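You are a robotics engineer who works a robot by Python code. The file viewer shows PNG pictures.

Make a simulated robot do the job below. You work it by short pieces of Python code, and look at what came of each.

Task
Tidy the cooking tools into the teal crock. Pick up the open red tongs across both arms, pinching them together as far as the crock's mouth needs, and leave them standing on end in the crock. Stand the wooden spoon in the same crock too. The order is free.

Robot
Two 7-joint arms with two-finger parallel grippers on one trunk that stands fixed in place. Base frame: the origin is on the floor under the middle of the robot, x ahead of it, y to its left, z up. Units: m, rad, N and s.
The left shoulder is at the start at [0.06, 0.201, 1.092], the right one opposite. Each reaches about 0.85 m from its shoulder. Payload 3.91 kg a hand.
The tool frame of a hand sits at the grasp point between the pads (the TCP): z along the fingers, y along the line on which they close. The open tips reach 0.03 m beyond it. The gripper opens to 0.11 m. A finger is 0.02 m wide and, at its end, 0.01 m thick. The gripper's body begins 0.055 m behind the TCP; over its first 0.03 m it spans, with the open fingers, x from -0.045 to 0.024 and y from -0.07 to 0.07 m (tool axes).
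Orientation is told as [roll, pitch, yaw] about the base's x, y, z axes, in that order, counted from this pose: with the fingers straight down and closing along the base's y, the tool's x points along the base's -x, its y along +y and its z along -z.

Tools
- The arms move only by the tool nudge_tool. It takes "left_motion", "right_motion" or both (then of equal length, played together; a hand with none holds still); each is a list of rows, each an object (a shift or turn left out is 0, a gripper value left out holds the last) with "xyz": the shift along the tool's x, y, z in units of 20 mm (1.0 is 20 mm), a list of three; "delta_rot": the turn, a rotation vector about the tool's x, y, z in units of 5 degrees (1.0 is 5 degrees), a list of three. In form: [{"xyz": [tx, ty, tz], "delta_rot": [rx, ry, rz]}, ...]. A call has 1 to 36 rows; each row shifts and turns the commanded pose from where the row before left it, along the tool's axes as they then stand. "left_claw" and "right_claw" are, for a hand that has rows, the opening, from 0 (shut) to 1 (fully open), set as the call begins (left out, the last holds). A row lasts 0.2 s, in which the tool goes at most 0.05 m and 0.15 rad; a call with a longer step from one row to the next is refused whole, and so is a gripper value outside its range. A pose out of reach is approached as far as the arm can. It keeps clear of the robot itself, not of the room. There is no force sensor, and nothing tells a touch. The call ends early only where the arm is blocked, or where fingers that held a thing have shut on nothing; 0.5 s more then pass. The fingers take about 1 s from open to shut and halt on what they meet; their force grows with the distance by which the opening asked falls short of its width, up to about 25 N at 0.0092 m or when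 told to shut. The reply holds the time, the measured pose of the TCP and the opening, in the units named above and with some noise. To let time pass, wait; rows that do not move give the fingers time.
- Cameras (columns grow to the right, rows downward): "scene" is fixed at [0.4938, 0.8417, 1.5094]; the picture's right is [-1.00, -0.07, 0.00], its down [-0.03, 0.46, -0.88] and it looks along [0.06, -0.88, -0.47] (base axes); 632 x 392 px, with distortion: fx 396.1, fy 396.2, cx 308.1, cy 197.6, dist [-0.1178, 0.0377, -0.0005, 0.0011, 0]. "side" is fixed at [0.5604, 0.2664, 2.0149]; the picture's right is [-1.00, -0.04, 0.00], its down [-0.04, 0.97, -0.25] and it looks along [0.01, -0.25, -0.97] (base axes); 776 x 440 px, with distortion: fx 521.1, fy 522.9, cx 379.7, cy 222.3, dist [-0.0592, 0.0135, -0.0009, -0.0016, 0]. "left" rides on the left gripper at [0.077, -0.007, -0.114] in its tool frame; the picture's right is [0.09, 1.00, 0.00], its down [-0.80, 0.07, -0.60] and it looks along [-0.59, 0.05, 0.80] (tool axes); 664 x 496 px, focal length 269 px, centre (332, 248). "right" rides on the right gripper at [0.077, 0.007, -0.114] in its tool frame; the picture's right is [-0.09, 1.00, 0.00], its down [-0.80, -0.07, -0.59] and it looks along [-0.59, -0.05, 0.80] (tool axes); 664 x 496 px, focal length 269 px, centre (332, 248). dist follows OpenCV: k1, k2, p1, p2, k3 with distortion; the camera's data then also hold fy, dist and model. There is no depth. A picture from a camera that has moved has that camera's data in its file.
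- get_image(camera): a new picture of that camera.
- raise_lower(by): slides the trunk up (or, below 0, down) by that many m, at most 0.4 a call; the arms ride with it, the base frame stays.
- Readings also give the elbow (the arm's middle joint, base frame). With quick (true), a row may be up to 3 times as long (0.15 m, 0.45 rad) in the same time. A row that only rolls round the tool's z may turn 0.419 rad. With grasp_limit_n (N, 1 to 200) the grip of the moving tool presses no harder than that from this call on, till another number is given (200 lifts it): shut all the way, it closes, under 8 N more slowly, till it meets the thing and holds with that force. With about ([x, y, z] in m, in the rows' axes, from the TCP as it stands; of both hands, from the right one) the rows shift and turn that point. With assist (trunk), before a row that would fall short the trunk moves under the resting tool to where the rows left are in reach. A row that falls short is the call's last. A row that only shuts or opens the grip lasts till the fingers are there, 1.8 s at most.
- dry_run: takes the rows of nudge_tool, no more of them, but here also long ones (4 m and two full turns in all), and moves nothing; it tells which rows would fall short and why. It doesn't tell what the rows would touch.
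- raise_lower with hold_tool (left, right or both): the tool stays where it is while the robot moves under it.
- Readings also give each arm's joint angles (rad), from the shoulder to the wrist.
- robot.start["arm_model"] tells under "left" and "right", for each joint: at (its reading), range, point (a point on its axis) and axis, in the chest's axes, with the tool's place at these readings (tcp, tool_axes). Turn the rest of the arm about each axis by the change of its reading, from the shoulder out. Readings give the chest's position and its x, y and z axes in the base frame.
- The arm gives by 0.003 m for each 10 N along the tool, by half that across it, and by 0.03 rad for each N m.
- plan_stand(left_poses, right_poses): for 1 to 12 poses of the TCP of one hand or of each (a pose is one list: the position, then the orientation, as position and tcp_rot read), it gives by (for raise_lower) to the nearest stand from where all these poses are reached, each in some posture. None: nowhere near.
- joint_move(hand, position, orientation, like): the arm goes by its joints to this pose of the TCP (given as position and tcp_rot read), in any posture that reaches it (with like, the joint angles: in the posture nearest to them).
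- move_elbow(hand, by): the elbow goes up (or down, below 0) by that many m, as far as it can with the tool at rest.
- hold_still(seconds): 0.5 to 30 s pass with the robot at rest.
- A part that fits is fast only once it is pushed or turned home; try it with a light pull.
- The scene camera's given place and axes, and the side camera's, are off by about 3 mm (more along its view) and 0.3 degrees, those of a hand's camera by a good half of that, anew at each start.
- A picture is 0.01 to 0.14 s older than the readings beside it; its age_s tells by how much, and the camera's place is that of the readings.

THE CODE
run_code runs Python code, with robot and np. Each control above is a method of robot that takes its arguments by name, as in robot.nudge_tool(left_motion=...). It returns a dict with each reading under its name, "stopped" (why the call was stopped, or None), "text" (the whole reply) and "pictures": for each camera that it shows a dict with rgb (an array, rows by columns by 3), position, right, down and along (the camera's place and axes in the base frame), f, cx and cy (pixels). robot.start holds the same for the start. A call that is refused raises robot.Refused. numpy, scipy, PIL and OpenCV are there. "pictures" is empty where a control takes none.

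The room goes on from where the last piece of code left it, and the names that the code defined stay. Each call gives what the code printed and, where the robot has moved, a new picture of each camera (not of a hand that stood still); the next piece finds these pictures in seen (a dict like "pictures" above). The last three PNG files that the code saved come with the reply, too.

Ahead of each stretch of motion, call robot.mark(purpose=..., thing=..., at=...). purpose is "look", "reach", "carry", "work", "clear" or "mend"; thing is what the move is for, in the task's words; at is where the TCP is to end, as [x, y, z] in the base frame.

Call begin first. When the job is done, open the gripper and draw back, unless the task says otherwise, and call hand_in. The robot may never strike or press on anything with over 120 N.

Request:
begin()

```text
The code runs in /workdir/runs/start0.
clock: 0.0
left_position: [0.3537, 0.1328, 1.2561]
left_tcp_rot: [0.0, 0.003, 0.0]
left_width: 0.11
left_joint angles: [-0.482, 0.112, 0.112, 1.499, -0.304, 1.726, 0.576]
left_elbow: [0.0914, 0.3013, 1.411]
right_position: [0.4016, -0.1931, 1.255]
right_tcp_rot: [0.0, 0.001, 0.0]
right_width: 0.1097
right_joint angles: [-0.688, 0.171, -0.372, 1.375, -0.272, 1.712, 0.293]
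right_elbow: [0.1045, -0.2822, 1.415]
trunk travel left (down, up): [-0.536, 0.054]
chest position: [0.0011, -0.0005, 1.0918]
chest axes: [[1.0, -0.0002, -0.0013], [0.0002, 1.0, 0.0001], [0.0013, -0.0001, 1.0]]
at 0 s; pictures: scene, right, left, side
```

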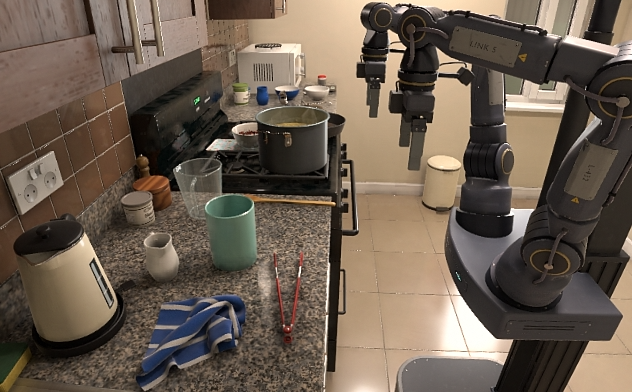

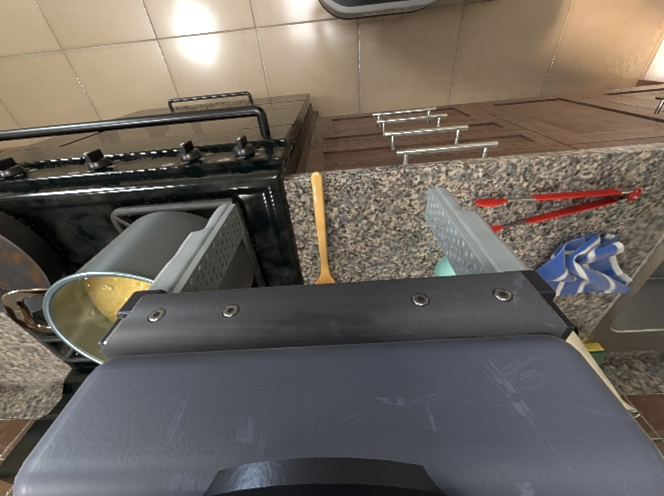

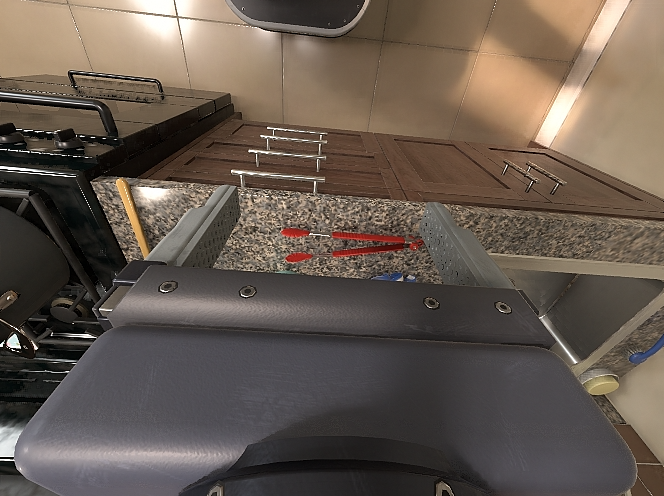

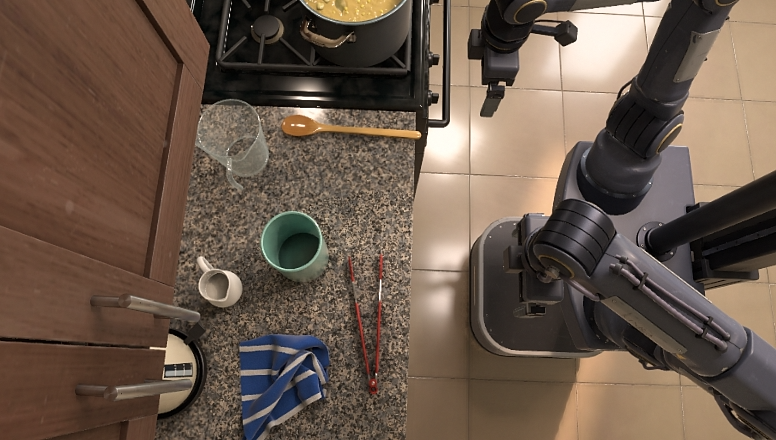

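```python
import cv2, json
from PIL import Image
S=robot.start
print(S.keys())
for k,v in S['pictures'].items():
    print(k,{a:(b if a!='rgb' else b.shape) for a,b in v.items()})
print(S['arm_model'])
def crop(pic,x0,y0,x1,y1,s,name):
    im=pic['rgb'] if isinstance(pic,dict) else pic
    c=Image.fromarray(im[y0:y1,x0:x1]).resize(((x1-x0)*s,(y1-y0)*s),Image.BICUBIC)
    c.save(name)
P=S['pictures']
crop(P['side'],240,190,420,410,5,'a.png')
crop(P['scene'],180,170,360,360,6,'b.png')
crop(P['side'],260,90,440,170,6,'c.png')
```

```text
dict_keys(['stopped', 'text', 'clock', 'left_position', 'left_tcp_rot', 'left_width', 'left_joint angles', 'left_elbow', 'right_position', 'right_tcp_rot', 'right_width', 'right_joint angles', 'right_elbow', 'trunk travel left (down, up)', 'chest position', 'chest axes', 'pictures', 'arm_model'])
scene {'position': array([0.4938, 0.8417, 1.5094]), 'right': array([-0.9975, -0.0708,  0.    ]), 'down': array([-0.033 ,  0.4648, -0.8848]), 'along': array([ 0.0626, -0.8826, -0.4659]), 'f': 396.1, 'cx': 308.1, 'cy': 197.6, 'fy': 396.2, 'dist': array([-0.1178,  0.0377, -0.0005,  0.0011,  0.    ]), 'model': 'radial', 'age_s': 0.109, 'rgb': (392, 632, 3)}
right {'position': array([ 0.3264, -0.1853,  1.3686]), 'right': array([ 9.040e-02,  9.959e-01, -6.000e-04]), 'down': array([ 0.8012, -0.0724,  0.594 ]), 'along': array([ 0.5916, -0.0541, -0.8044]), 'f': 268.9, 'cx': 332.0, 'cy': 248.0, 'age_s': 0.12, 'rgb': (496, 664, 3)}
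left {'position': array([0.2775, 0.1253, 1.3699]), 'right': array([-8.870e-02,  9.961e-01,  9.000e-04]), 'down': array([0.8018, 0.0709, 0.5934]), 'along': array([ 0.591 ,  0.0534, -0.8049]), 'f': 268.9, 'cx': 332.0, 'cy': 248.0, 'age_s': 0.138, 'rgb': (496, 664, 3)}
side {'position': array([0.5604, 0.2664, 2.0149]), 'right': array([-0.999 , -0.0441,  0.    ]), 'down': array([-0.0426,  0.9664, -0.2534]), 'along': array([ 0.0112, -0.2531, -0.9674]), 'f': 521.1, 'cx': 379.7, 'cy': 222.3, 'fy': 522.9, 'dist': array([-0.0592,  0.0135, -0.0009, -0.0016,  0.    ]), 'model': 'radial', 'age_s': 0.137, 'rgb': (440, 776, 3)}
{'left': {'at': [-0.48223, 0.11135, 0.111, 1.49994, -0.30439, 1.72526, 0.57596], 'range': [[-2.25147, 2.25147], [-1.46608, 2.05949], [-2.56563, 2.56563], [0.03491, 2.6529], [-2.86234, 2.86234], [-2.00713, 2.00713], [-3.00197, 3.00197]], 'point': [[0.0588, 0.1463, -0.1509], [0.0586, 0.2015, 0.0003], [0.0685, 0.2311, 0.0968], [0.0915, 0.3003, 0.3218], [0.1742, 0.2466, 0.3373], [0.35, 0.1324, 0.3703], [0.3501, 0.1324, 0.3003]], 'axis': [[-0.0012, 0.343, 0.9394], [0.4641, 0.8322, -0.3033], [-0.0973, -0.2924, -0.9513], [0.5588, 0.7749, -0.2953], [-0.8284, 0.5382, -0.1552], [0.5447, 0.8386, 0.0008], [-0.0015, 0.0001, 1.0]], 'slides': [False, False, False, False, False, False, False], 'tcp': [0.3503, 0.1324, 0.1653], 'tool_axes': [[-1.0, 0.0002, -0.0015], [0.0002, 1.0, -0.0001], [0.0015, -0.0001, -1.0]]}, 'right': {'at': [-0.68696, 0.17191, -0.37123, 1.37514, -0.27262, 1.71269, 0.29304], 'range': [[-2.25147, 2.25147], [-1.46608, 2.05949], [-2.56563, 2.56563], [0.03491, 2.6529], [-2.86234, 2.86234], [-2.00713, 2.00713], [-3.00197, 3.00197]], 'point': [[0.0588, -0.1462, -0.1509], [0.0586, -0.2013, 0.0003], [0.0719, -0.2253, 0.0979], [0.1029, -0.2811, 0.3258], [0.1975, -0.2526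, 0.3401], [0.3986, -0.1919, 0.3704], [0.3987, -0.1919, 0.3004]], 'axis': [[0.0012, 0.3428, -0.9394], [-0.6345, 0.7264, 0.2643], [0.131, -0.2359, 0.9629], [-0.315, 0.9111, 0.2661], [0.9476, 0.2858, 0.1431], [-0.2887, 0.9574, -0.0004], [0.0017, 0.0001, -1.0]], 'slides': [False, False, False, False, False, False, False], 'tcp': [0.3989, -0.1919, 0.1654], 'tool_axes': [[-1.0, 0.0001, -0.0017], [0.0001, 1.0, 0.0001], [0.0017, 0.0001, -1.0]]}}
at 0 s; pictures: a.png, b.png, c.png
```

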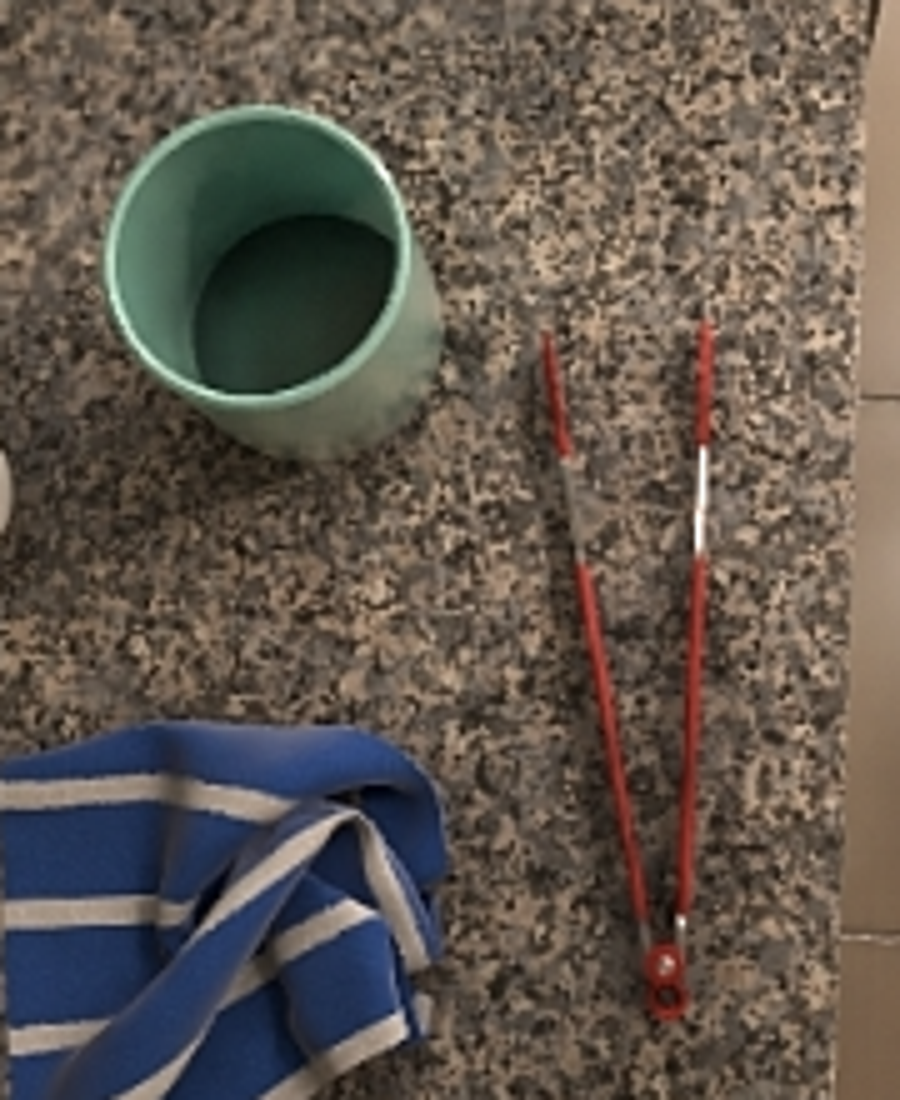

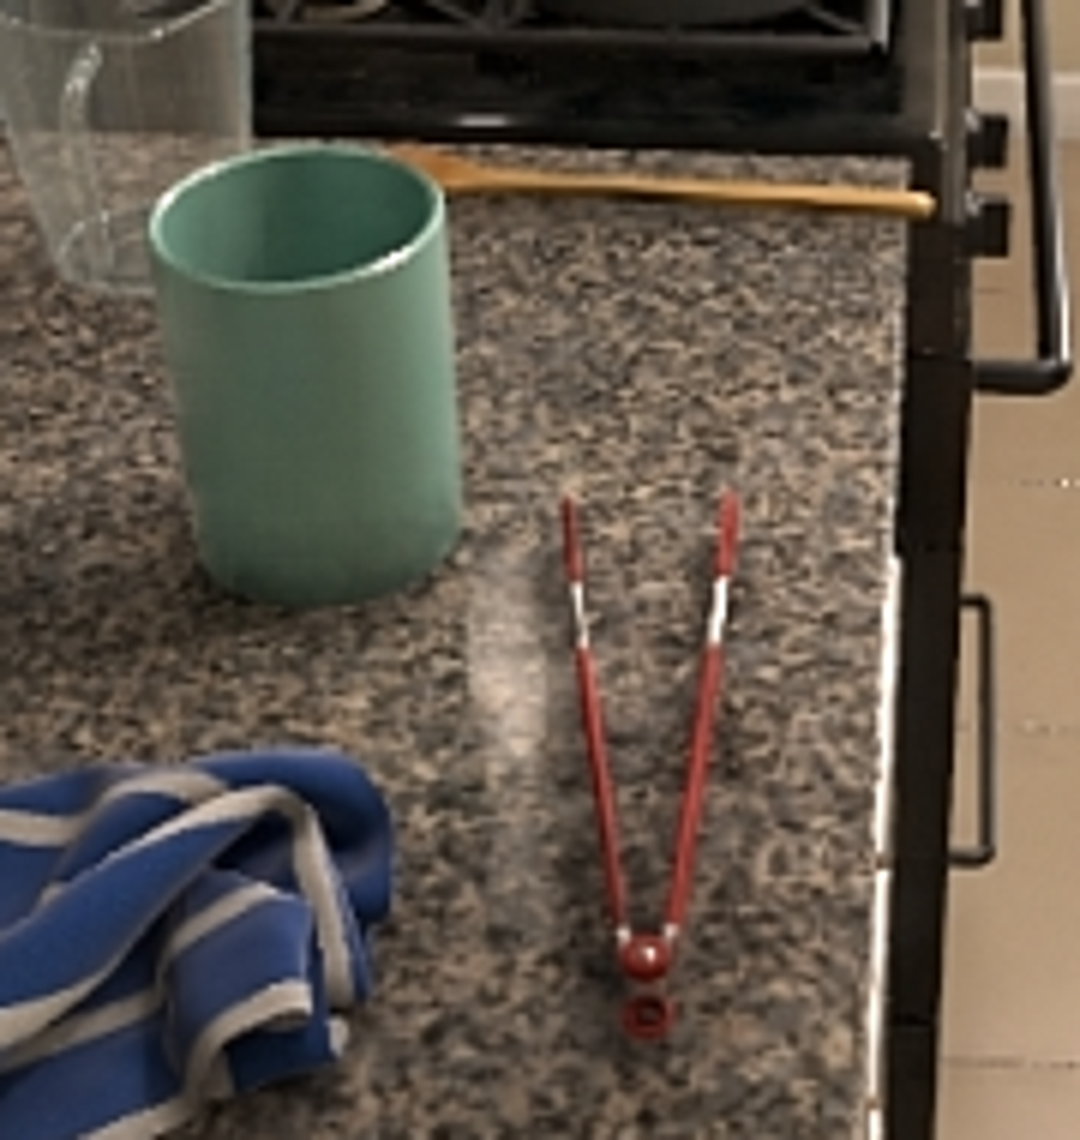

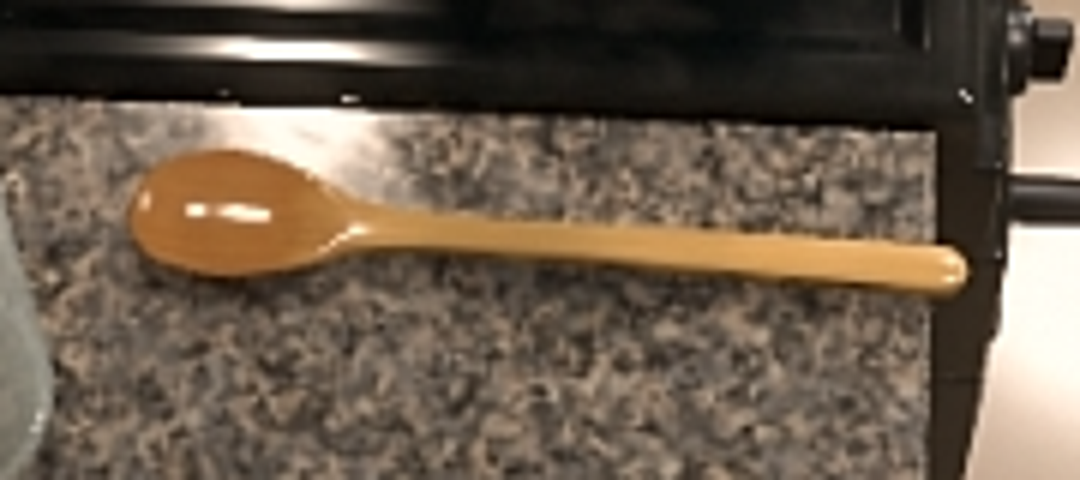

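```python
def K(p): return np.array([[p['f'],0,p['cx']],[0,p.get('fy',p['f']),p['cy']],[0,0,1.]])
def Rc(p): return np.array([p['right'],p['down'],p['along']])
def ray(p,u,v):
    d=p.get('dist')
    if d is not None:
        x,y=cv2.undistortPoints(np.array([[[u,v]]],float),K(p),np.array(d,float))[0,0]
    else: x,y=(u-p['cx'])/p['f'],(v-p['cy'])/p['f']
    r=Rc(p).T@np.array([x,y,1.]); return np.array(p['position']),r/np.linalg.norm(r)
def proj(p,X):
    X=np.atleast_2d(np.array(X,float)); Xc=(X-p['position'])@Rc(p).T
    d=p.get('dist'); d=np.zeros(5) if d is None else np.array(d,float)
    return cv2.projectPoints(Xc.reshape(-1,1,3),np.zeros(3),np.zeros(3),K(p),d)[0].reshape(-1,2)
def tri(obs):
    A=np.zeros((3,3));b=np.zeros(3)
    for p,u,v in obs:
        o,r=ray(p,u,v);M=np.eye(3)-np.outer(r,r);A+=M;b+=M@o
    X=np.linalg.solve(A,b)
    return X,[np.round(proj(p,X)[0]-[u,v],1).tolist() for p,u,v in obs]
def onz(p,u,v,z):
    o,r=ray(p,u,v);return o+r*(z-o[2])/r[2]
def uc(x,y,x0,y0,s): return (x0+(x+.5)/s-.5,y0+(y+.5)/s-.5)
A=lambda x,y:(P['side'],*uc(x,y,240,190,5))
B=lambda x,y:(P['scene'],*uc(x,y,180,170,6))
C=lambda x,y:(P['side'],*uc(x,y,260,90,6))
np.set_printoptions(precision=4,suppress=True)
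for n,o in dict(pivot=[A(666,963),B(648,953)],ring=[A(667,998),B(648,1015)],tipfar=[A(546,332),B(567,497)],tipnear=[A(707,320),B(731,490)],gripfar=[A(582,564),B(584,648)],gripnear=[A(700,556),B(714,646)],spoonend=[C(968,271),B(935,205)],corner=[C(935,132),B(908,160)]).items():
    print(n,*tri(o))
crop(P['left'],260,200,440,290,6,'a.png')
crop(P['right'],460,160,660,260,5,'b.png')
crop(P['right'],270,150,370,300,6,'c.png')
```

```text
pivot [0.5709 0.3119 0.9511] [[0.4, -0.0], [-0.5, -0.0]]
ring [0.5699 0.3258 0.9386] [[0.5, -0.0], [-0.6, -0.0]]
tipfar [0.6332 0.0613 0.9435] [[0.4, -0.0], [-0.4, -0.0]]
tipnear [0.5666 0.0536 0.945 ] [[0.2, 0.0], [-0.2, -0.0]]
gripfar [0.6128 0.1569 0.9444] [[0.4, -0.0], [-0.4, -0.0]]
gripnear [0.5648 0.1515 0.9439] [[0.4, 0.0], [-0.4, -0.0]]
spoonend [ 0.4872 -0.226   0.9275] [[0.7, 0.0], [-0.5, 0.0]]
corner [ 0.5014 -0.2855  0.9219] [[0.4, 0.0], [-0.3, -0.0]]
at 0 s; pictures: a.png, b.png, c.png
```

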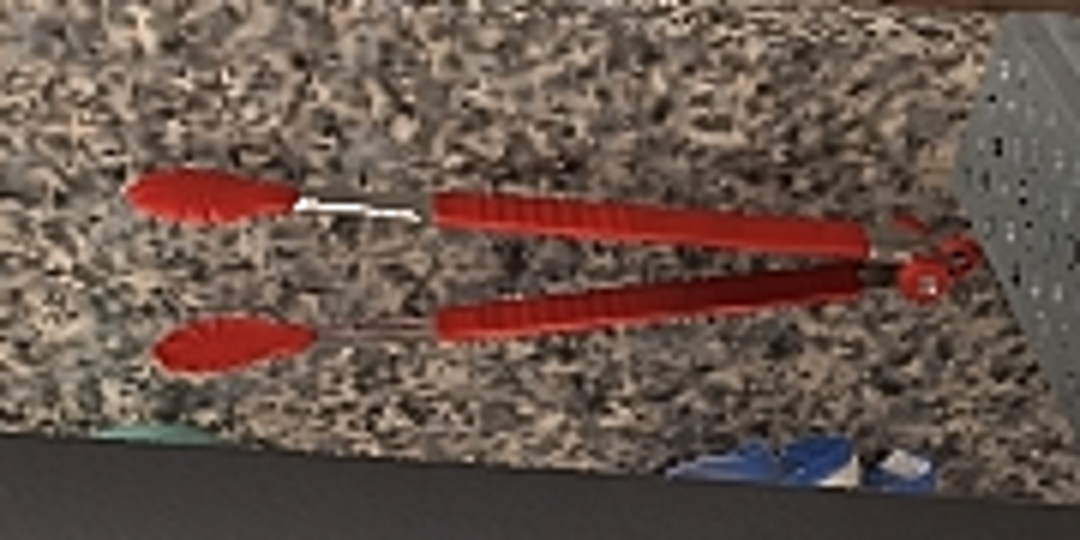

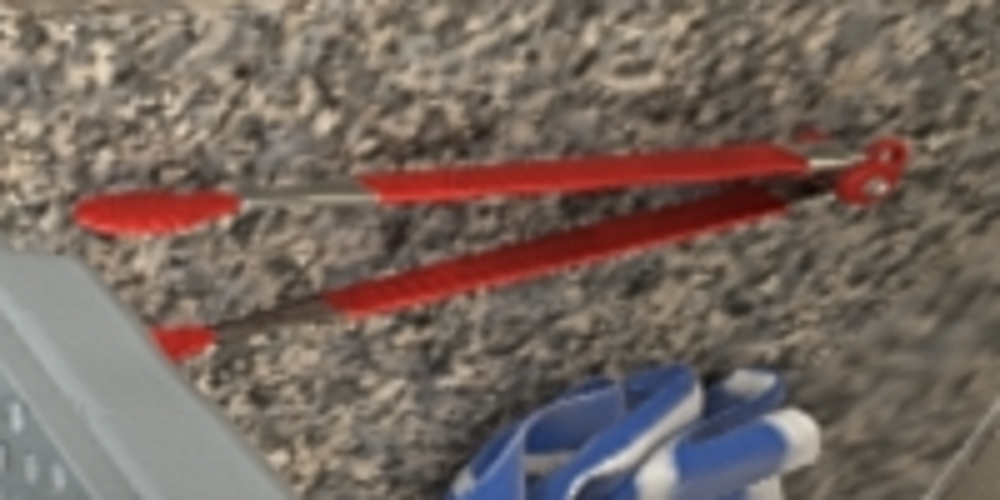

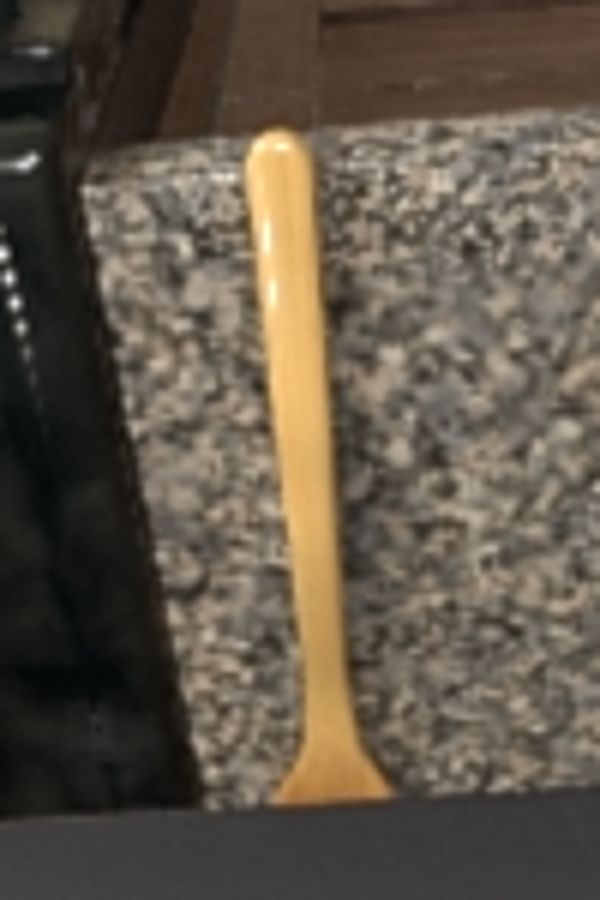

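```python
L=lambda x,y:(P['left'],*uc(x,y,260,200,6))
Rr=lambda x,y:(P['right'],*uc(x,y,460,160,5))
R2=lambda x,y:(P['right'],*uc(x,y,270,150,6))
for n,o in dict(pivot=[A(666,963),B(648,953),L(927,284),Rr(877,186)],ring=[A(667,998),B(648,1015),L(958,256),Rr(888,153)],tipfar=[A(546,332),B(567,497),L(151,353)],tipnear=[A(707,320),B(731,490),L(125,191),Rr(74,213)],gripfar=[A(582,564),B(584,648),L(437,326),Rr(337,304)],gripnear=[A(700,556),B(714,646),L(434,209),Rr(370,188)],spoonend=[C(968,271),B(935,205),R2(277,130)],corner=[C(935,132),B(908,160),R2(82,185)], neck=[C(372,226),R2(331,735)]).items():
    print(n,*tri(o))
from scipy.optimize import least_squares
rimA=[(107,265),(122,190),(180,122),(262,103),(340,127),(392,182),(411,255),(390,330),(330,388),(250,409),(175,390),(125,335)]
rimB=[(150,232),(185,183),(250,153),(320,143),(390,152),(435,178),(445,205),(415,252),(340,284),(260,294),(195,282),(160,258)]
def circ(c,r,n=720):
    t=np.linspace(0,2*np.pi,n);return np.c_[c[0]+r*np.cos(t),c[1]+r*np.sin(t),np.full(n,c[2])]
def res(q,sets):
    out=[]
    for F,pts in sets:
        for x,y in pts:
            p,u,v=F(x,y);pp=proj(p,circ(q[:3],q[3]));out.append(np.min(np.linalg.norm(pp-[u,v],axis=1)))
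    return out
r=least_squares(res,[.72,.05,1.08,.057],args=([(A,rimA),(B,rimB)],),diff_step=1e-3);print(r.x,np.round(r.fun,1))
rim=r.x
baseA=[(443,340),(425,405),(380,445),(320,460),(270,450)]
baseB=[(205,565),(250,595),(310,605),(380,593),(435,565),(460,525)]
r=least_squares(res,[.72,.05,.93,.057],args=([(A,baseA),(B,baseB)],),diff_step=1e-3);print(r.x,np.round(r.fun,1))
for z in (.925,.935):
    print([onz(*C(*p),z) for p in [(128,212),(225,148),(220,277),(372,226),(600,228),(600,260),(900,244),(900,293),(968,271)]])
```

```text
pivot [0.5716 0.311  0.9488] [[0.1, -0.6], [-0.7, 0.5], [-0.6, 0.6], [1.7, -1.2]]
ring [0.5695 0.3246 0.9345] [[0.7, -0.8], [-0.3, 1.0], [-0.5, 0.7], [1.0, 0.0]]
tipfar [0.6325 0.0594 0.9392] [[0.9, -0.5], [0.1, 1.0], [-0.2, 1.4]]
tipnear [0.5664 0.0495 0.9374] [[0.4, -1.2], [0.0, 1.5], [-1.4, 0.7], [2.1, 0.2]]
gripfar [0.6128 0.1541 0.9376] [[0.7, -1.0], [-0.1, 1.6], [-1.1, 1.1], [1.7, -0.0]]
gripnear [0.5646 0.149  0.9381] [[0.5, -0.9], [-0.1, 1.3], [-1.1, 1.0], [1.7, -0.2]]
spoonend [ 0.4876 -0.227   0.927 ] [[0.5, -0.3], [-0.6, -0.0], [0.4, -0.5]]
corner [ 0.5015 -0.2864  0.9214] [[0.4, -0.2], [-0.3, 0.0], [0.3, -0.1]]
neck [ 0.7151 -0.236   0.9259] [[-0.2, -0.4], [0.4, -0.3]]
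[0.7335 0.0609 1.0704 0.0575] [0.3 0.3 1.3 0.3 0.6 1.  0.6 0.2 0.1 0.4 0.8 0.1 1.4 0.9 0.1 0.4 0.6 0.6
 0.4 0.4 0.4 0.6 0.2 0.7]
[0.7313 0.0637 0.9256 0.0534] [0.5 0.4 0.3 0.1 0.4 0.4 0.1 0.1 0.2 0.1 0.1]
[array([ 0.808 , -0.2373,  0.925 ]), array([ 0.7734, -0.2653,  0.925 ]), array([ 0.7707, -0.2121,  0.925 ]), array([ 0.7148, -0.2354,  0.925 ]), array([ 0.6284, -0.2383,  0.925 ]), array([ 0.6277, -0.2252,  0.925 ]), array([ 0.5146, -0.2368,  0.925 ]), array([ 0.5141, -0.2169,  0.925 ]), array([ 0.4887, -0.227 ,  0.925 ])]
[array([ 0.8057, -0.2327,  0.935 ]), array([ 0.7714, -0.2604,  0.935 ]), array([ 0.7687, -0.2078,  0.935 ]), array([ 0.7134, -0.2308,  0.935 ]), array([ 0.6278, -0.2337,  0.935 ]), array([ 0.6271, -0.2207,  0.935 ]), array([ 0.5151, -0.2322,  0.935 ]), array([ 0.5145, -0.2124,  0.935 ]), array([ 0.4893, -0.2225,  0.935 ])]
at 0 s; pictures: none, as the robot has not moved
```

```python
crop(P['side'],60,0,280,440,3,'a.png')
crop(P['scene'],0,0,350,240,4,'b.png')
# counter height from texture matching
def ortho(p,z,x0,x1,y0,y1,st=0.001):
    xs=np.arange(x0,x1,st);ys=np.arange(y0,y1,st)
    X,Y=np.meshgrid(xs,ys,indexing='ij')
    uv=proj(p,np.c_[X.ravel(),Y.ravel(),np.full(X.size,z)]).astype(np.float32)
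    return cv2.remap(p['rgb'],uv[:,0].reshape(X.shape),uv[:,1].reshape(X.shape),cv2.INTER_CUBIC)
def g(im):
    a=cv2.cvtColor(im,cv2.COLOR_RGB2GRAY).astype(np.float32);return cv2.GaussianBlur(a,(0,0),1.2)-cv2.GaussianBlur(a,(0,0),8)
def shift(p,q,z,x0,x1,y0,y1,m=0.015):
    a=g(ortho(p,z,x0,x1,y0,y1));b=g(ortho(q,z,x0-m,x1+m,y0-m,y1+m))
    r=cv2.matchTemplate(b,a,cv2.TM_CCOEFF_NORMED);i,j=np.unravel_index(r.argmax(),r.shape)
    def sub(a,b,c): return 0.5*(a-c)/(a-2*b+c)
    try: di=sub(r[i-1,j],r[i,j],r[i+1,j]);dj=sub(r[i,j-1],r[i,j],r[i,j+1])
    except Exception: di=dj=0
    return np.array([(i+di)*.001-m,(j+dj)*.001-m]),r.max()
for box in [(0.52,0.6,-0.17,-0.08),(0.52,0.62,-0.03,0.03),(0.51,0.55,0.08,0.2)]:
    c=np.array([(box[0]+box[1])/2,(box[2]+box[3])/2,0.921]);obs=[(P['side'],*proj(P['side'],c)[0])]
    for k in ('scene','left','right'):
        s,sc=shift(P['side'],P[k],0.921,*box);print(k,s,round(sc,2))
        if sc>0.45: obs.append((P[k],*proj(P[k],c+[s[0],s[1],0])[0]))
    print(tri(obs))
```

```text
scene [-0.002  -0.0021] 0.82
left [-0.0033  0.0027] 0.45
right [-0.0003 -0.0031] 0.95
(array([ 0.5592, -0.1261,  0.9196]), [[0.4, -0.3], [-0.5, 0.6], [-1.4, 0.6], [1.0, -0.7]])
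scene [-0.0018 -0.0021] 0.86
left [-0.0032  0.0014] 0.87
right [-0.     -0.0043] 0.43
(array([0.5684, 0.0004, 0.9214]), [[0.7, 0.2], [-0.2, 0.4], [-0.5, 0.8]])
scene [-0.0011 -0.0019] 0.87
left [-0.0025 -0.0001] 0.92
right [ 0.0006 -0.005 ] 0.92
(array([0.5298, 0.1385, 0.9193]), [[0.1, -0.6], [-0.4, 0.7], [-0.8, 0.6], [1.7, -1.0]])
at 0 s; pictures: a.png, b.png
```

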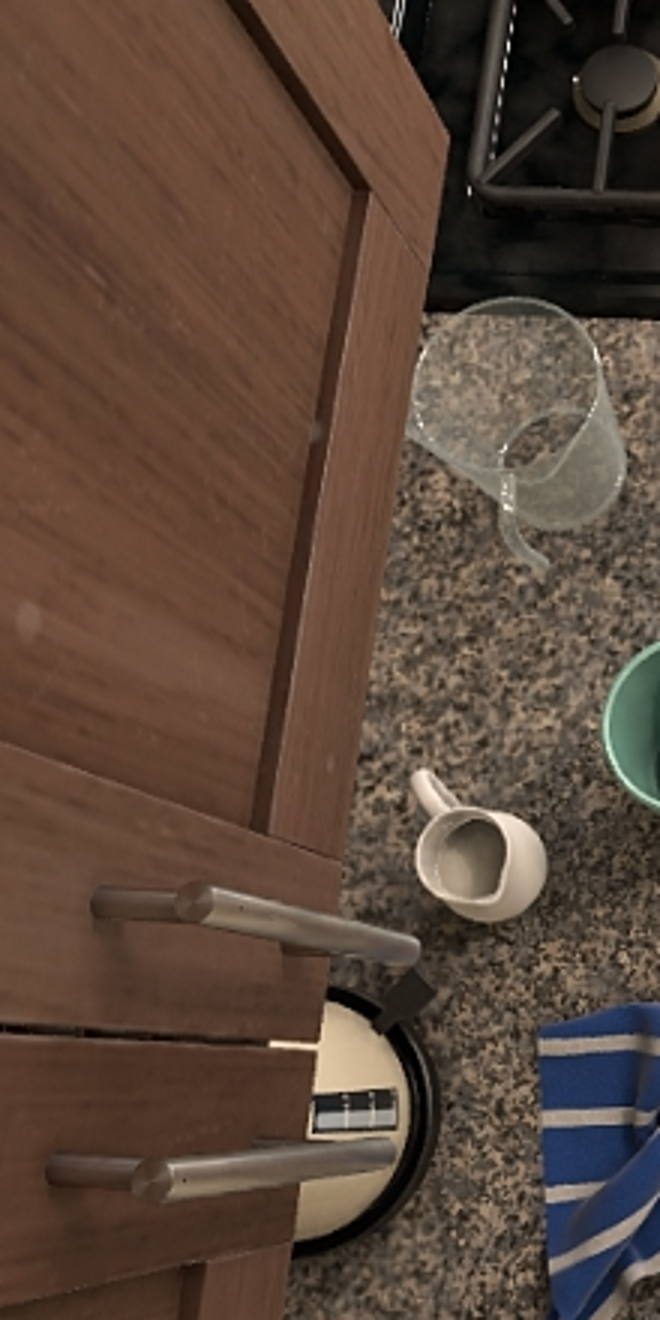

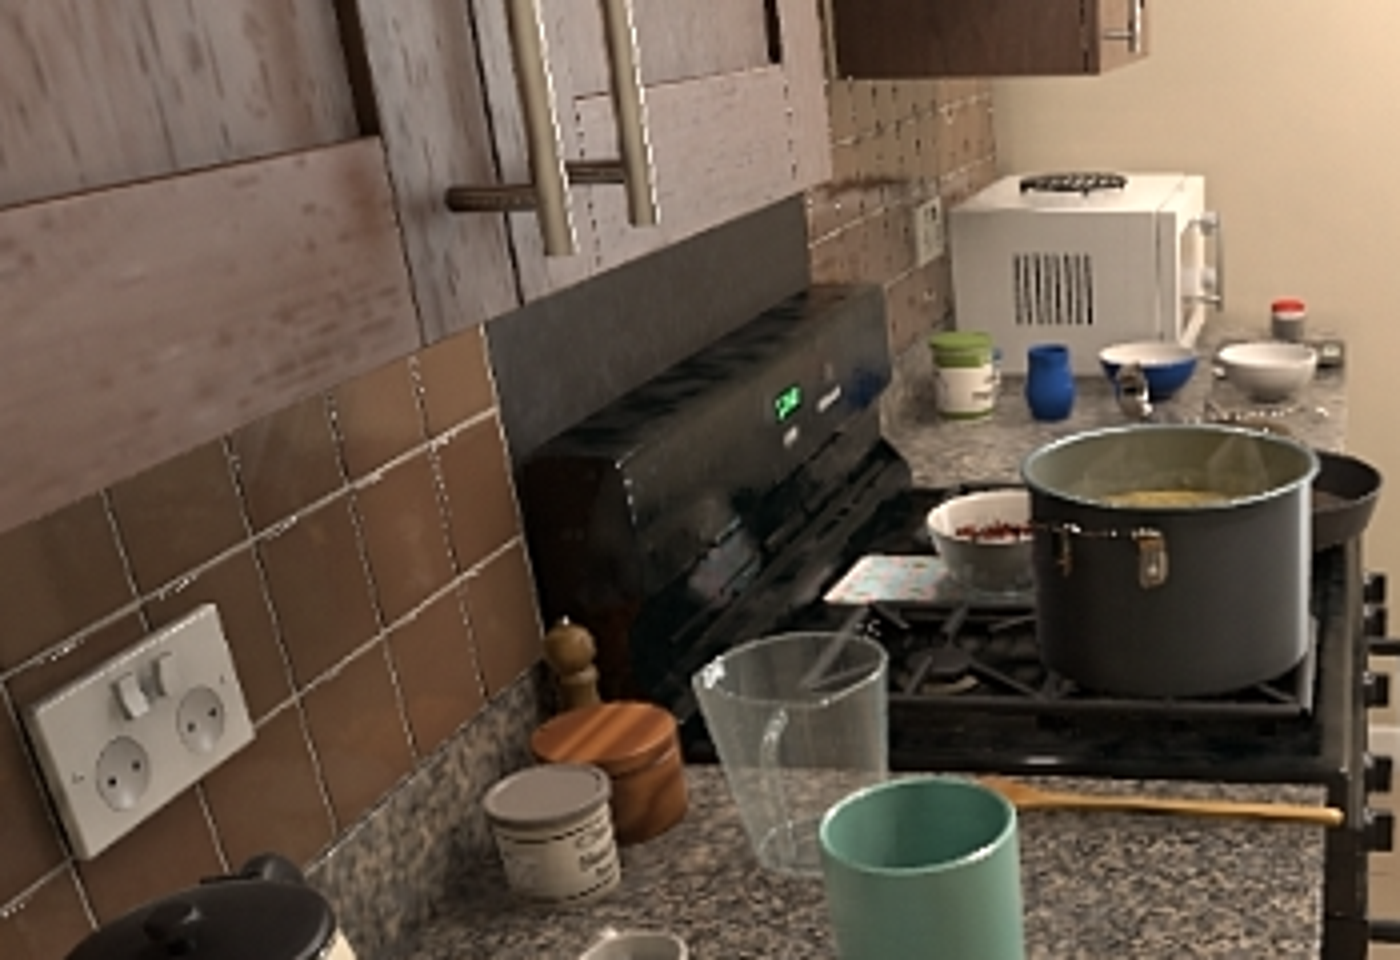

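```python
D=lambda x,y:(P['side'],*uc(x,y,60,0,3))
E=lambda x,y:(P['scene'],*uc(x,y,0,0,4))
print('cab corner',tri([D(449,133),E(831,180)]))
print('door gap',tri([D(319,1047),E(523,305)]))
print('handle',tri([D(412,950),E(646,222)]))
print('jug',tri([D(505,388),E(795,668)]))
print('pot handle',tri([(P['side'],325,45),E(1095,530)]))
from scipy.spatial.transform import Rotation as Ro, Slerp
R0=np.diag([-1.,1,-1])
def rpy2R(r): return Ro.from_euler('xyz',r).as_matrix()@R0
def R2rpy(R): return Ro.from_matrix(R@R0.T).as_euler('xyz')
AM=S['arm_model']
def fk(h,q,chest=None,full=False):
    m=AM[h];Rm=np.eye(3);t=np.zeros(3);pts=[]
    for i in range(7):
        p=np.array(m['point'][i]);a=np.array(m['axis'][i]);a=a/np.linalg.norm(a)
        pts.append(Rm@p+t)
        Ri=Ro.from_rotvec(a*(q[i]-m['at'][i])).as_matrix()
        t=Rm@(p-Ri@p)+t;Rm=Rm@Ri
    c=np.array(S['chest position'] if chest is None else chest)+[0.0025,0,-0.001]
    out=(Rm@np.array(m['tcp'])+t+c,Rm@np.array(m['tool_axes']).T)
    return out+(np.array(pts)+c,) if full else out
def ik(h,p,R,q0,chest=None,w=0.01):
    rg=np.array(AM[h]['range'])
    def f(q):
        a,b=fk(h,q,chest);return np.r_[a-p,0.3*Ro.from_matrix(b@R.T).as_rotvec(),w*(q-q0)]
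    r=least_squares(f,np.clip(q0,rg[:,0]+1e-3,rg[:,1]-1e-3),bounds=(rg[:,0],rg[:,1]))
    return r.x,np.linalg.norm(r.fun[:6])
def Rzy(z,y):
    z=np.array(z,float);z/=np.linalg.norm(z);y=np.array(y,float);y=y-z*(y@z);y/=np.linalg.norm(y);return np.c_[np.cross(y,z),y,z]
def pose(pitch,yaw,roll=0):
    # pitch: fingers from straight down toward heading yaw; roll about the tool z
    return Ro.from_euler('z',yaw,degrees=True).as_matrix()@Ro.from_euler('y',-pitch,degrees=True).as_matrix()@R0@Ro.from_euler('z',roll,degrees=True).as_matrix()
piv=np.array([0.571,0.311,0.935]);tips=np.array([0.5995,0.0545,0.937]);a=(tips-piv);print(np.linalg.norm(a));a/=np.linalg.norm(a);ya=np.degrees(np.arctan2(a[1],a[0]));print(a,ya)
def follow(h,q,wps,n=8,chest=None):
    p0,Ra=fk(h,q,chest)
    for p1,Rb in wps:
        sl=Slerp([0,1],Ro.from_matrix([Ra,Rb]))
        em=0
        for s in np.linspace(0,1,n+1)[1:]:
            q,e=ik(h,p0+(np.array(p1)-p0)*s,sl(s).as_matrix(),q,chest);em=max(em,e)
        print('  ',np.round(q,2),round(em,4),'turn',round(np.degrees(Ro.from_matrix(Ra.T@Rb).magnitude())),'elbow',fk(h,q,chest,True)[2][3],'wrist',fk(h,q,chest,True)[2][5])
        p0,Ra=np.array(p1),Rb
    return q
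qL=np.array(AM['left']['at']);qR=np.array(AM['right']['at'])
for roll in (0,180):
  for t in (0,20):
    for yf in (-30,0):
        print(roll,t,yf)
        g_=piv+a*0.08;g_[2]=0.955
        follow('left',qL,[(g_,pose(t,ya,roll)),(g_+[0,0,.1],pose(t,ya,roll)),([.733,.061,1.27],pose(90-t,yf,180-roll)),([.733,.061,1.11],pose(90-t,yf,180-roll))])
```

```text
cab corner (array([ 0.807 , -0.1317,  1.4021]), [[0.8, -0.0], [-0.4, -0.1]])
door gap (array([0.8052, 0.2668, 1.4035]), [[1.6, -0.5], [-1.2, -0.3]])
handle (array([0.7664, 0.2302, 1.4276]), [[0.5, -0.1], [-0.4, -0.1]])
jug (array([ 0.8781, -0.1579,  1.0694]), [[0.7, -0.0], [-0.5, -0.1]])
pot handle (array([ 0.6888, -0.3212,  1.1202]), [[2.4, -0.1], [-1.5, -0.1]])
0.2580862259013449
[ 0.1104 -0.9939  0.0077] -83.65980825409008
0 0 -30
   [ 0.1   0.83  0.15  1.27 -0.52  1.11 -1.2 ] 0.0002 turn 84 elbow [0.3091 0.3023 1.2984] wrist [0.5797 0.2314 1.16  ]
   [ 0.04  0.71  0.18  1.15 -0.48  1.35 -1.24] 0.0 turn 0 elbow [0.2827 0.2979 1.3282] wrist [0.5798 0.2315 1.26  ]
   [ 0.28  0.83  0.89  1.26 -2.83  0.1  -1.23] 0.0012 turn 143 elbow [0.3015 0.3444 1.2818] wrist [0.5553 0.1632 1.2706]
   [ 0.57  1.42  1.39  1.41 -2.86  0.31 -1.92] 0.0003 turn 0 elbow [0.3425 0.3893 1.0779] wrist [0.5555 0.1636 1.1102]
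0 0 0
   [ 0.1   0.83  0.15  1.27 -0.52  1.11 -1.2 ] 0.0002 turn 84 elbow [0.3091 0.3023 1.2984] wrist [0.5797 0.2314 1.16  ]
   [ 0.04  0.71  0.18  1.15 -0.48  1.35 -1.24] 0.0 turn 0 elbow [0.2827 0.2979 1.3282] wrist [0.5798 0.2315 1.26  ]
   [-0.39  0.72  0.    1.3  -2.37  0.59 -1.03] 0.0005 turn 124 elbow [0.2679 0.2085 1.3591] wrist [0.528  0.0607 1.2704]
   [-0.25  0.94  0.06  1.45 -2.77  0.87 -0.65] 0.0001 turn 0 elbow [0.3272 0.2046 1.3008] wrist [0.528 0.061 1.11 ]
0 20 -30
   [ 0.28  0.81  0.23  1.28 -0.19  1.04 -1.49] 0.0002 turn 86 elbow [0.2966 0.3441 1.2881] wrist [0.5719 0.301  1.1477]
   [ 0.22  0.69  0.25  1.17 -0.17  1.27 -1.45] 0.0 turn 0 elbow [0.2707 0.3345 1.3211] wrist [0.5721 0.3012 1.2476]
   [ 0.21  0.84  0.99  1.05 -1.1   0.53 -3.  ] 0.0022 turn 143 elbow [0.3091 0.3264 1.2848] wrist [0.5646 0.1558 1.3393]
   [ 0.1   0.85  0.42  1.32 -1.25 -0.02 -2.6 ] 0.0014 turn 0 elbow [0.3139 0.3022 1.2926] wrist [0.5672 0.1581 1.1809]
0 20 0
   [ 0.28  0.81  0.23  1.28 -0.19  1.04 -1.49] 0.0002 turn 86 elbow [0.2966 0.3441 1.2881] wrist [0.5719 0.301  1.1477]
   [ 0.22  0.69  0.25  1.17 -0.17  1.27 -1.45] 0.0 turn 0 elbow [0.2707 0.3345 1.3211] wrist [0.5721 0.3012 1.2476]
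   [-0.38  0.72  0.1   1.08 -1.38  0.57 -2.03] 0.0001 turn 124 elbow [0.268  0.2122 1.3589] wrist [0.5404 0.061  1.3402]
   [-0.33  0.85 -0.01  1.36 -2.12  0.5  -1.18] 0.0003 turn 0 elbow [0.303  0.1993 1.3282] wrist [0.5405 0.0609 1.1803]
180 0 -30
   [-0.16  0.84 -0.29  1.27 -0.15  1.04  1.72] 0.0001 turn 96 elbow [0.3103 0.2413 1.317 ] wrist [0.5797 0.2315 1.16  ]
   [-0.22  0.72 -0.3   1.15 -0.16  1.29  1.72] 0.0 turn 0 elbow [0.2801 0.2424 1.3461] wrist [0.5798 0.2315 1.26  ]
   [-0.69  0.85 -0.94  1.26 -0.91 -0.7   1.13] 0.0012 turn 143 elbow [0.2578 0.1256 1.3562] wrist [0.5553 0.1634 1.2701]
   [-0.59  1.09 -0.89  1.41 -0.52 -0.96  0.77] 0.0001 turn 0 elbow [0.3121 0.0979 1.2939] wrist [0.5555 0.1635 1.1101]
180 0 0
   [-0.16  0.84 -0.29  1.27 -0.15  1.04  1.72] 0.0001 turn 96 elbow [0.3103 0.2413 1.317 ] wrist [0.5797 0.2315 1.16  ]
   [-0.22  0.72 -0.3   1.15 -0.16  1.29  1.72] 0.0 turn 0 elbow [0.2801 0.2424 1.3461] wrist [0.5798 0.2315 1.26  ]
   [-0.68  0.77 -0.5   1.29 -2.37  0.43  2.43] 0.0012 turn 124 elbow [0.2447 0.1452 1.37  ] wrist [0.5281 0.0602 1.2708]
   [-0.51  0.98 -0.35  1.45 -2.72  0.78  2.78] 0.0002 turn 0 elbow [0.3065 0.1378 1.3159] wrist [0.528 0.061 1.11 ]
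180 20 -30
   [ 0.02  0.81 -0.23  1.27  0.19  1.04  1.41] 0.0001 turn 98 elbow [0.3059 0.2848 1.3097] wrist [0.572  0.3012 1.1477]
   [-0.06  0.68 -0.24  1.17  0.16  1.27  1.5 ] 0.0 turn 0 elbow [0.2753 0.2796 1.3414] wrist [0.5721 0.3012 1.2476]
   [ 0.    0.71  0.49  1.04 -0.42  0.39 -0.23] 0.0006 turn 143 elbow [0.2833 0.2889 1.3312] wrist [0.5658 0.1568 1.3401]
   [ 0.11  0.85  0.43  1.32 -0.46 -0.02 -0.26] 0.0001 turn 0 elbow [0.3142 0.3041 1.2912] wrist [0.5662 0.1573 1.1802]
180 20 0
   [ 0.02  0.81 -0.23  1.27  0.19  1.04  1.41] 0.0001 turn 98 elbow [0.3059 0.2848 1.3097] wrist [0.572  0.3012 1.1477]
   [-0.06  0.68 -0.24  1.17  0.16  1.27  1.5 ] 0.0 turn 0 elbow [0.2753 0.2796 1.3414] wrist [0.5721 0.3012 1.2476]
   [-0.64  0.74 -0.42  1.08 -0.92  0.4   0.94] 0.0001 turn 124 elbow [0.2454 0.1577 1.3718] wrist [0.5404 0.0609 1.3402]
   [-0.91  1.2  -1.16  1.36 -0.75 -0.17  1.42] 0.0005 turn 0 elbow [0.2541 0.0096 1.293 ] wrist [0.5405 0.0609 1.1804]
at 0 s; pictures: none, as the robot has not moved
```

```python
from scipy.interpolate import PchipInterpolator
state=dict(S)
def cur(h): return np.array(state[h+'_position'],float),rpy2R(state[h+'_tcp_rot'])
def dense(p0,Ra,wps,blend=0.03,N=400):
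    # polyline with rounded corners; metric mixes shift and turn
    Ps=[np.array(p0,float)]+[np.array(w[0],float) for w in wps];Rs=[Ra]+[w[1] for w in wps]
    d=[max(np.linalg.norm(Ps[i+1]-Ps[i]),Ro.from_matrix(Rs[i].T@Rs[i+1]).magnitude()/3,1e-5) for i in range(len(wps))]
    s=np.r_[0,np.cumsum(d)];ss=np.linspace(0,s[-1],N)
    pos=np.c_[[np.interp(ss,s,[p[k] for p in Ps]) for k in range(3)]].T
    qs=Slerp(s,Ro.from_matrix(Rs))(np.clip(ss,0,s[-1])).as_quat()
    for i in range(1,N):
        if qs[i]@qs[i-1]<0: qs[i]*=-1
    k=int(blend/(s[-1]/N)) if len(wps)>1 else 0
    if k>0:
        Z=np.c_[pos,qs];Z=np.r_[np.repeat(Z[:1],2*k,0),Z,np.repeat(Z[-1:],2*k,0)]
        Z=np.c_[[np.convolve(Z[:,j],np.ones(2*k+1)/(2*k+1),'valid') for j in range(7)]].T
        pos,qs=Z[:,:3],Z[:,3:]
    return pos,Ro.from_quat(qs)
def plan(p0,Ra,wps,v=0.035,w=0.12,blend=0.03,ramp=2):
    pos,rot=dense(p0,Ra,wps,blend)
    c=np.maximum(np.linalg.norm(np.diff(pos,axis=0),axis=1)/v,(rot[:-1].inv()*rot[1:]).magnitude()/w)+1e-9
    s=np.r_[0,np.cumsum(c)]
    n=1
    while True:
        sp=np.minimum(1,np.minimum(np.arange(1,n+1),np.arange(n,0,-1))/(ramp+1))
        if sp.sum()>=s[-1]:break
        n+=1
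    t=np.clip(np.cumsum(sp)/sp.sum()*s[-1],0,s[-1])
    pp=np.c_[[np.interp(t,s,pos[:,k]) for k in range(3)]].T
    return list(zip(pp,Slerp(s,rot)(t).as_matrix()))
def torows(p0,Ra,poses):
    rows=[]
    for p,R in poses:
        rows.append({'xyz':(Ra.T@(p-p0)/0.02).tolist(),'delta_rot':(Ro.from_matrix(Ra.T@R).as_rotvec()/np.radians(5)).tolist()});p0,Ra=p,R
    return rows
def show(r,h):
    print('stopped',r['stopped'],'|',*[f"{k}={r[h+'_'+k]}" for k in ('position','tcp_rot','width','joint angles','elbow')],r['chest position'])
def go(h,wps,claw=None,dry=False,extra={},**kw):
    p0,Ra=cur(h);rows=torows(p0,Ra,plan(p0,Ra,wps,**kw));print(len(rows),'rows')
    args={h+'_motion':rows}
    if dry:
        print(robot.dry_run(**args)['text']);return
    if claw is not None: args[h+'_claw']=claw
    r=robot.nudge_tool(**args,**extra);state.update(r);show(r,h)
    p,R=cur(h);print('err',p-np.array(wps[-1][0]),np.degrees(Ro.from_matrix(R@wps[-1][1].T).as_rotvec()));return r
T=35
gT=piv+a*0.078;gT[2]=0.954;RT=pose(T,ya,180);print(gT,R2rpy(RT))
preT=gT-RT[:,2]*0.03+[0,0,0.04]
for yf in (-15,0,15):
    wps=[(preT,RT),(gT,RT),(gT+[0,0,.08],RT),([.61,.15,1.22],pose(45,-35,60)),([.72,.061,1.275],pose(52,yf,0)),([.755,.061,1.11],pose(42,yf,0))]
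    print(yf);follow('left',qL,wps)
    p0,Ra=cur('left');print(robot.dry_run(left_motion=torows(p0,Ra,[(np.array(p),R) for p,R in wps]))['text'])
inA=[(196,365),(196,320),(220,270),(265,228),(320,214),(365,222),(393,241)]
inrim=[(119,265),(133,193),(186,131),(262,114),(335,138),(383,188),(400,255),(380,325),(325,378),(250,397),(180,380),(135,330)]
r=least_squares(lambda q:res([q[0],q[1],1.0704,q[2]],[(A,inrim)]),[.733,.061,.05],diff_step=1e-3);print(r.x)
for z in (.925,.93,.94):
    r=least_squares(lambda q:res([q[0],q[1],z,q[2]],[(A,inA)]),[.733,.061,.05],diff_step=1e-3);print(z,r.x,r.cost)
```

```text
[0.5796 0.2335 0.954 ] [0.     0.6109 1.6815]
-15
   [ 0.13  0.73 -0.2   1.19  0.42  1.26  1.25] 0.0001 turn 101 elbow [0.2864 0.3141 1.3173] wrist [0.5647 0.3674 1.1865]
   [ 0.15  0.83 -0.19  1.25  0.45  1.12  1.19] 0.0 turn 0 elbow [0.3085 0.3135 1.2933] wrist [0.5667 0.3503 1.1219]
   [ 0.09  0.72 -0.2   1.2   0.42  1.27  1.3 ] 0.0 turn 0 elbow [0.283  0.3064 1.3243] wrist [0.5666 0.3503 1.2019]
   [ 0.2   0.42  0.52  1.34  2.86 -0.8   1.72] 0.0877 turn 159 elbow [0.1961 0.3329 1.372 ] wrist [0.4906 0.23   1.3646]
   [-0.31  0.79  0.03  0.67  2.86 -0.89  3.  ] 0.0418 turn 75 elbow [0.2898 0.2134 1.3406] wrist [0.5831 0.1302 1.4073]
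   [-0.21  1.    0.03  0.72  2.86 -0.79  3.  ] 0.0418 turn 10 elbow [0.34   0.2067 1.2835] wrist [0.6398 0.1224 1.2645]
left hand would fall short: row 4, 5, 6 (row 4: joint 7 at its end (1 is at the shoulder); short by 0.055 m and 0.75 rad; another posture of the arm reaches the last pose; with assist the robot looks for a place from which the rows are in reach)
0
   [ 0.13  0.73 -0.2   1.19  0.42  1.26  1.25] 0.0001 turn 101 elbow [0.2864 0.3141 1.3173] wrist [0.5647 0.3674 1.1865]
   [ 0.15  0.83 -0.19  1.25  0.45  1.12  1.19] 0.0 turn 0 elbow [0.3085 0.3135 1.2933] wrist [0.5667 0.3503 1.1219]
   [ 0.09  0.72 -0.2   1.2   0.42  1.27  1.3 ] 0.0 turn 0 elbow [0.283  0.3064 1.3243] wrist [0.5666 0.3503 1.2019]
   [ 0.2   0.42  0.52  1.34  2.86 -0.8   1.72] 0.0877 turn 159 elbow [0.1961 0.3329 1.372 ] wrist [0.4906 0.23   1.3646]
   [-0.34  1.09 -0.08  0.03  2.86 -1.27  3.  ] 0.0994 turn 87 elbow [0.3441 0.1601 1.273 ] wrist [0.6093 0.1183 1.432 ]
   [-0.23  1.32  0.    0.03  2.86 -1.19  3.  ] 0.1017 turn 10 elbow [0.3811 0.1605 1.1952] wrist [0.6781 0.1189 1.2816]
left hand would fall short: row 4, 5, 6 (row 4: joint 7 at its end (1 is at the shoulder); short by 0.055 m and 0.75 rad; another posture of the arm reaches the last pose; with assist the robot looks for a place from which the rows are in reach)
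15
   [ 0.13  0.73 -0.2   1.19  0.42  1.26  1.25] 0.0001 turn 101 elbow [0.2864 0.3141 1.3173] wrist [0.5647 0.3674 1.1865]
   [ 0.15  0.83 -0.19  1.25  0.45  1.12  1.19] 0.0 turn 0 elbow [0.3085 0.3135 1.2933] wrist [0.5667 0.3503 1.1219]
   [ 0.09  0.72 -0.2   1.2   0.42  1.27  1.3 ] 0.0 turn 0 elbow [0.283  0.3064 1.3243] wrist [0.5666 0.3503 1.2019]
   [ 0.2   0.42  0.52  1.34  2.86 -0.8   1.72] 0.0877 turn 159 elbow [0.1961 0.3329 1.372 ] wrist [0.4906 0.23   1.3646]
   [-0.34  1.08 -0.17  0.03  2.86 -1.28  3.  ] 0.1642 turn 100 elbow [0.3431 0.1639 1.2752] wrist [0.6078 0.1264 1.4362]
   [-0.2   1.31 -0.02  0.03  2.86 -1.18  3.  ] 0.1678 turn 10 elbow [0.3825 0.1711 1.1947] wrist [0.6808 0.1397 1.2806]
left hand would fall short: row 4, 5, 6 (row 4: joint 7 at its end (1 is at the shoulder); short by 0.055 m and 0.75 rad; another posture of the arm reaches the last pose; with assist the robot looks for a place from which the rows are in reach)
[0.7344 0.0612 0.0533]
0.925 [0.7323 0.064  0.0526] 0.30722259769309407
0.93 [0.7319 0.0644 0.0519] 0.2956207667379504
0.94 [0.7301 0.0666 0.0518] 0.2932074499096031
at 0 s; pictures: scene, side
```

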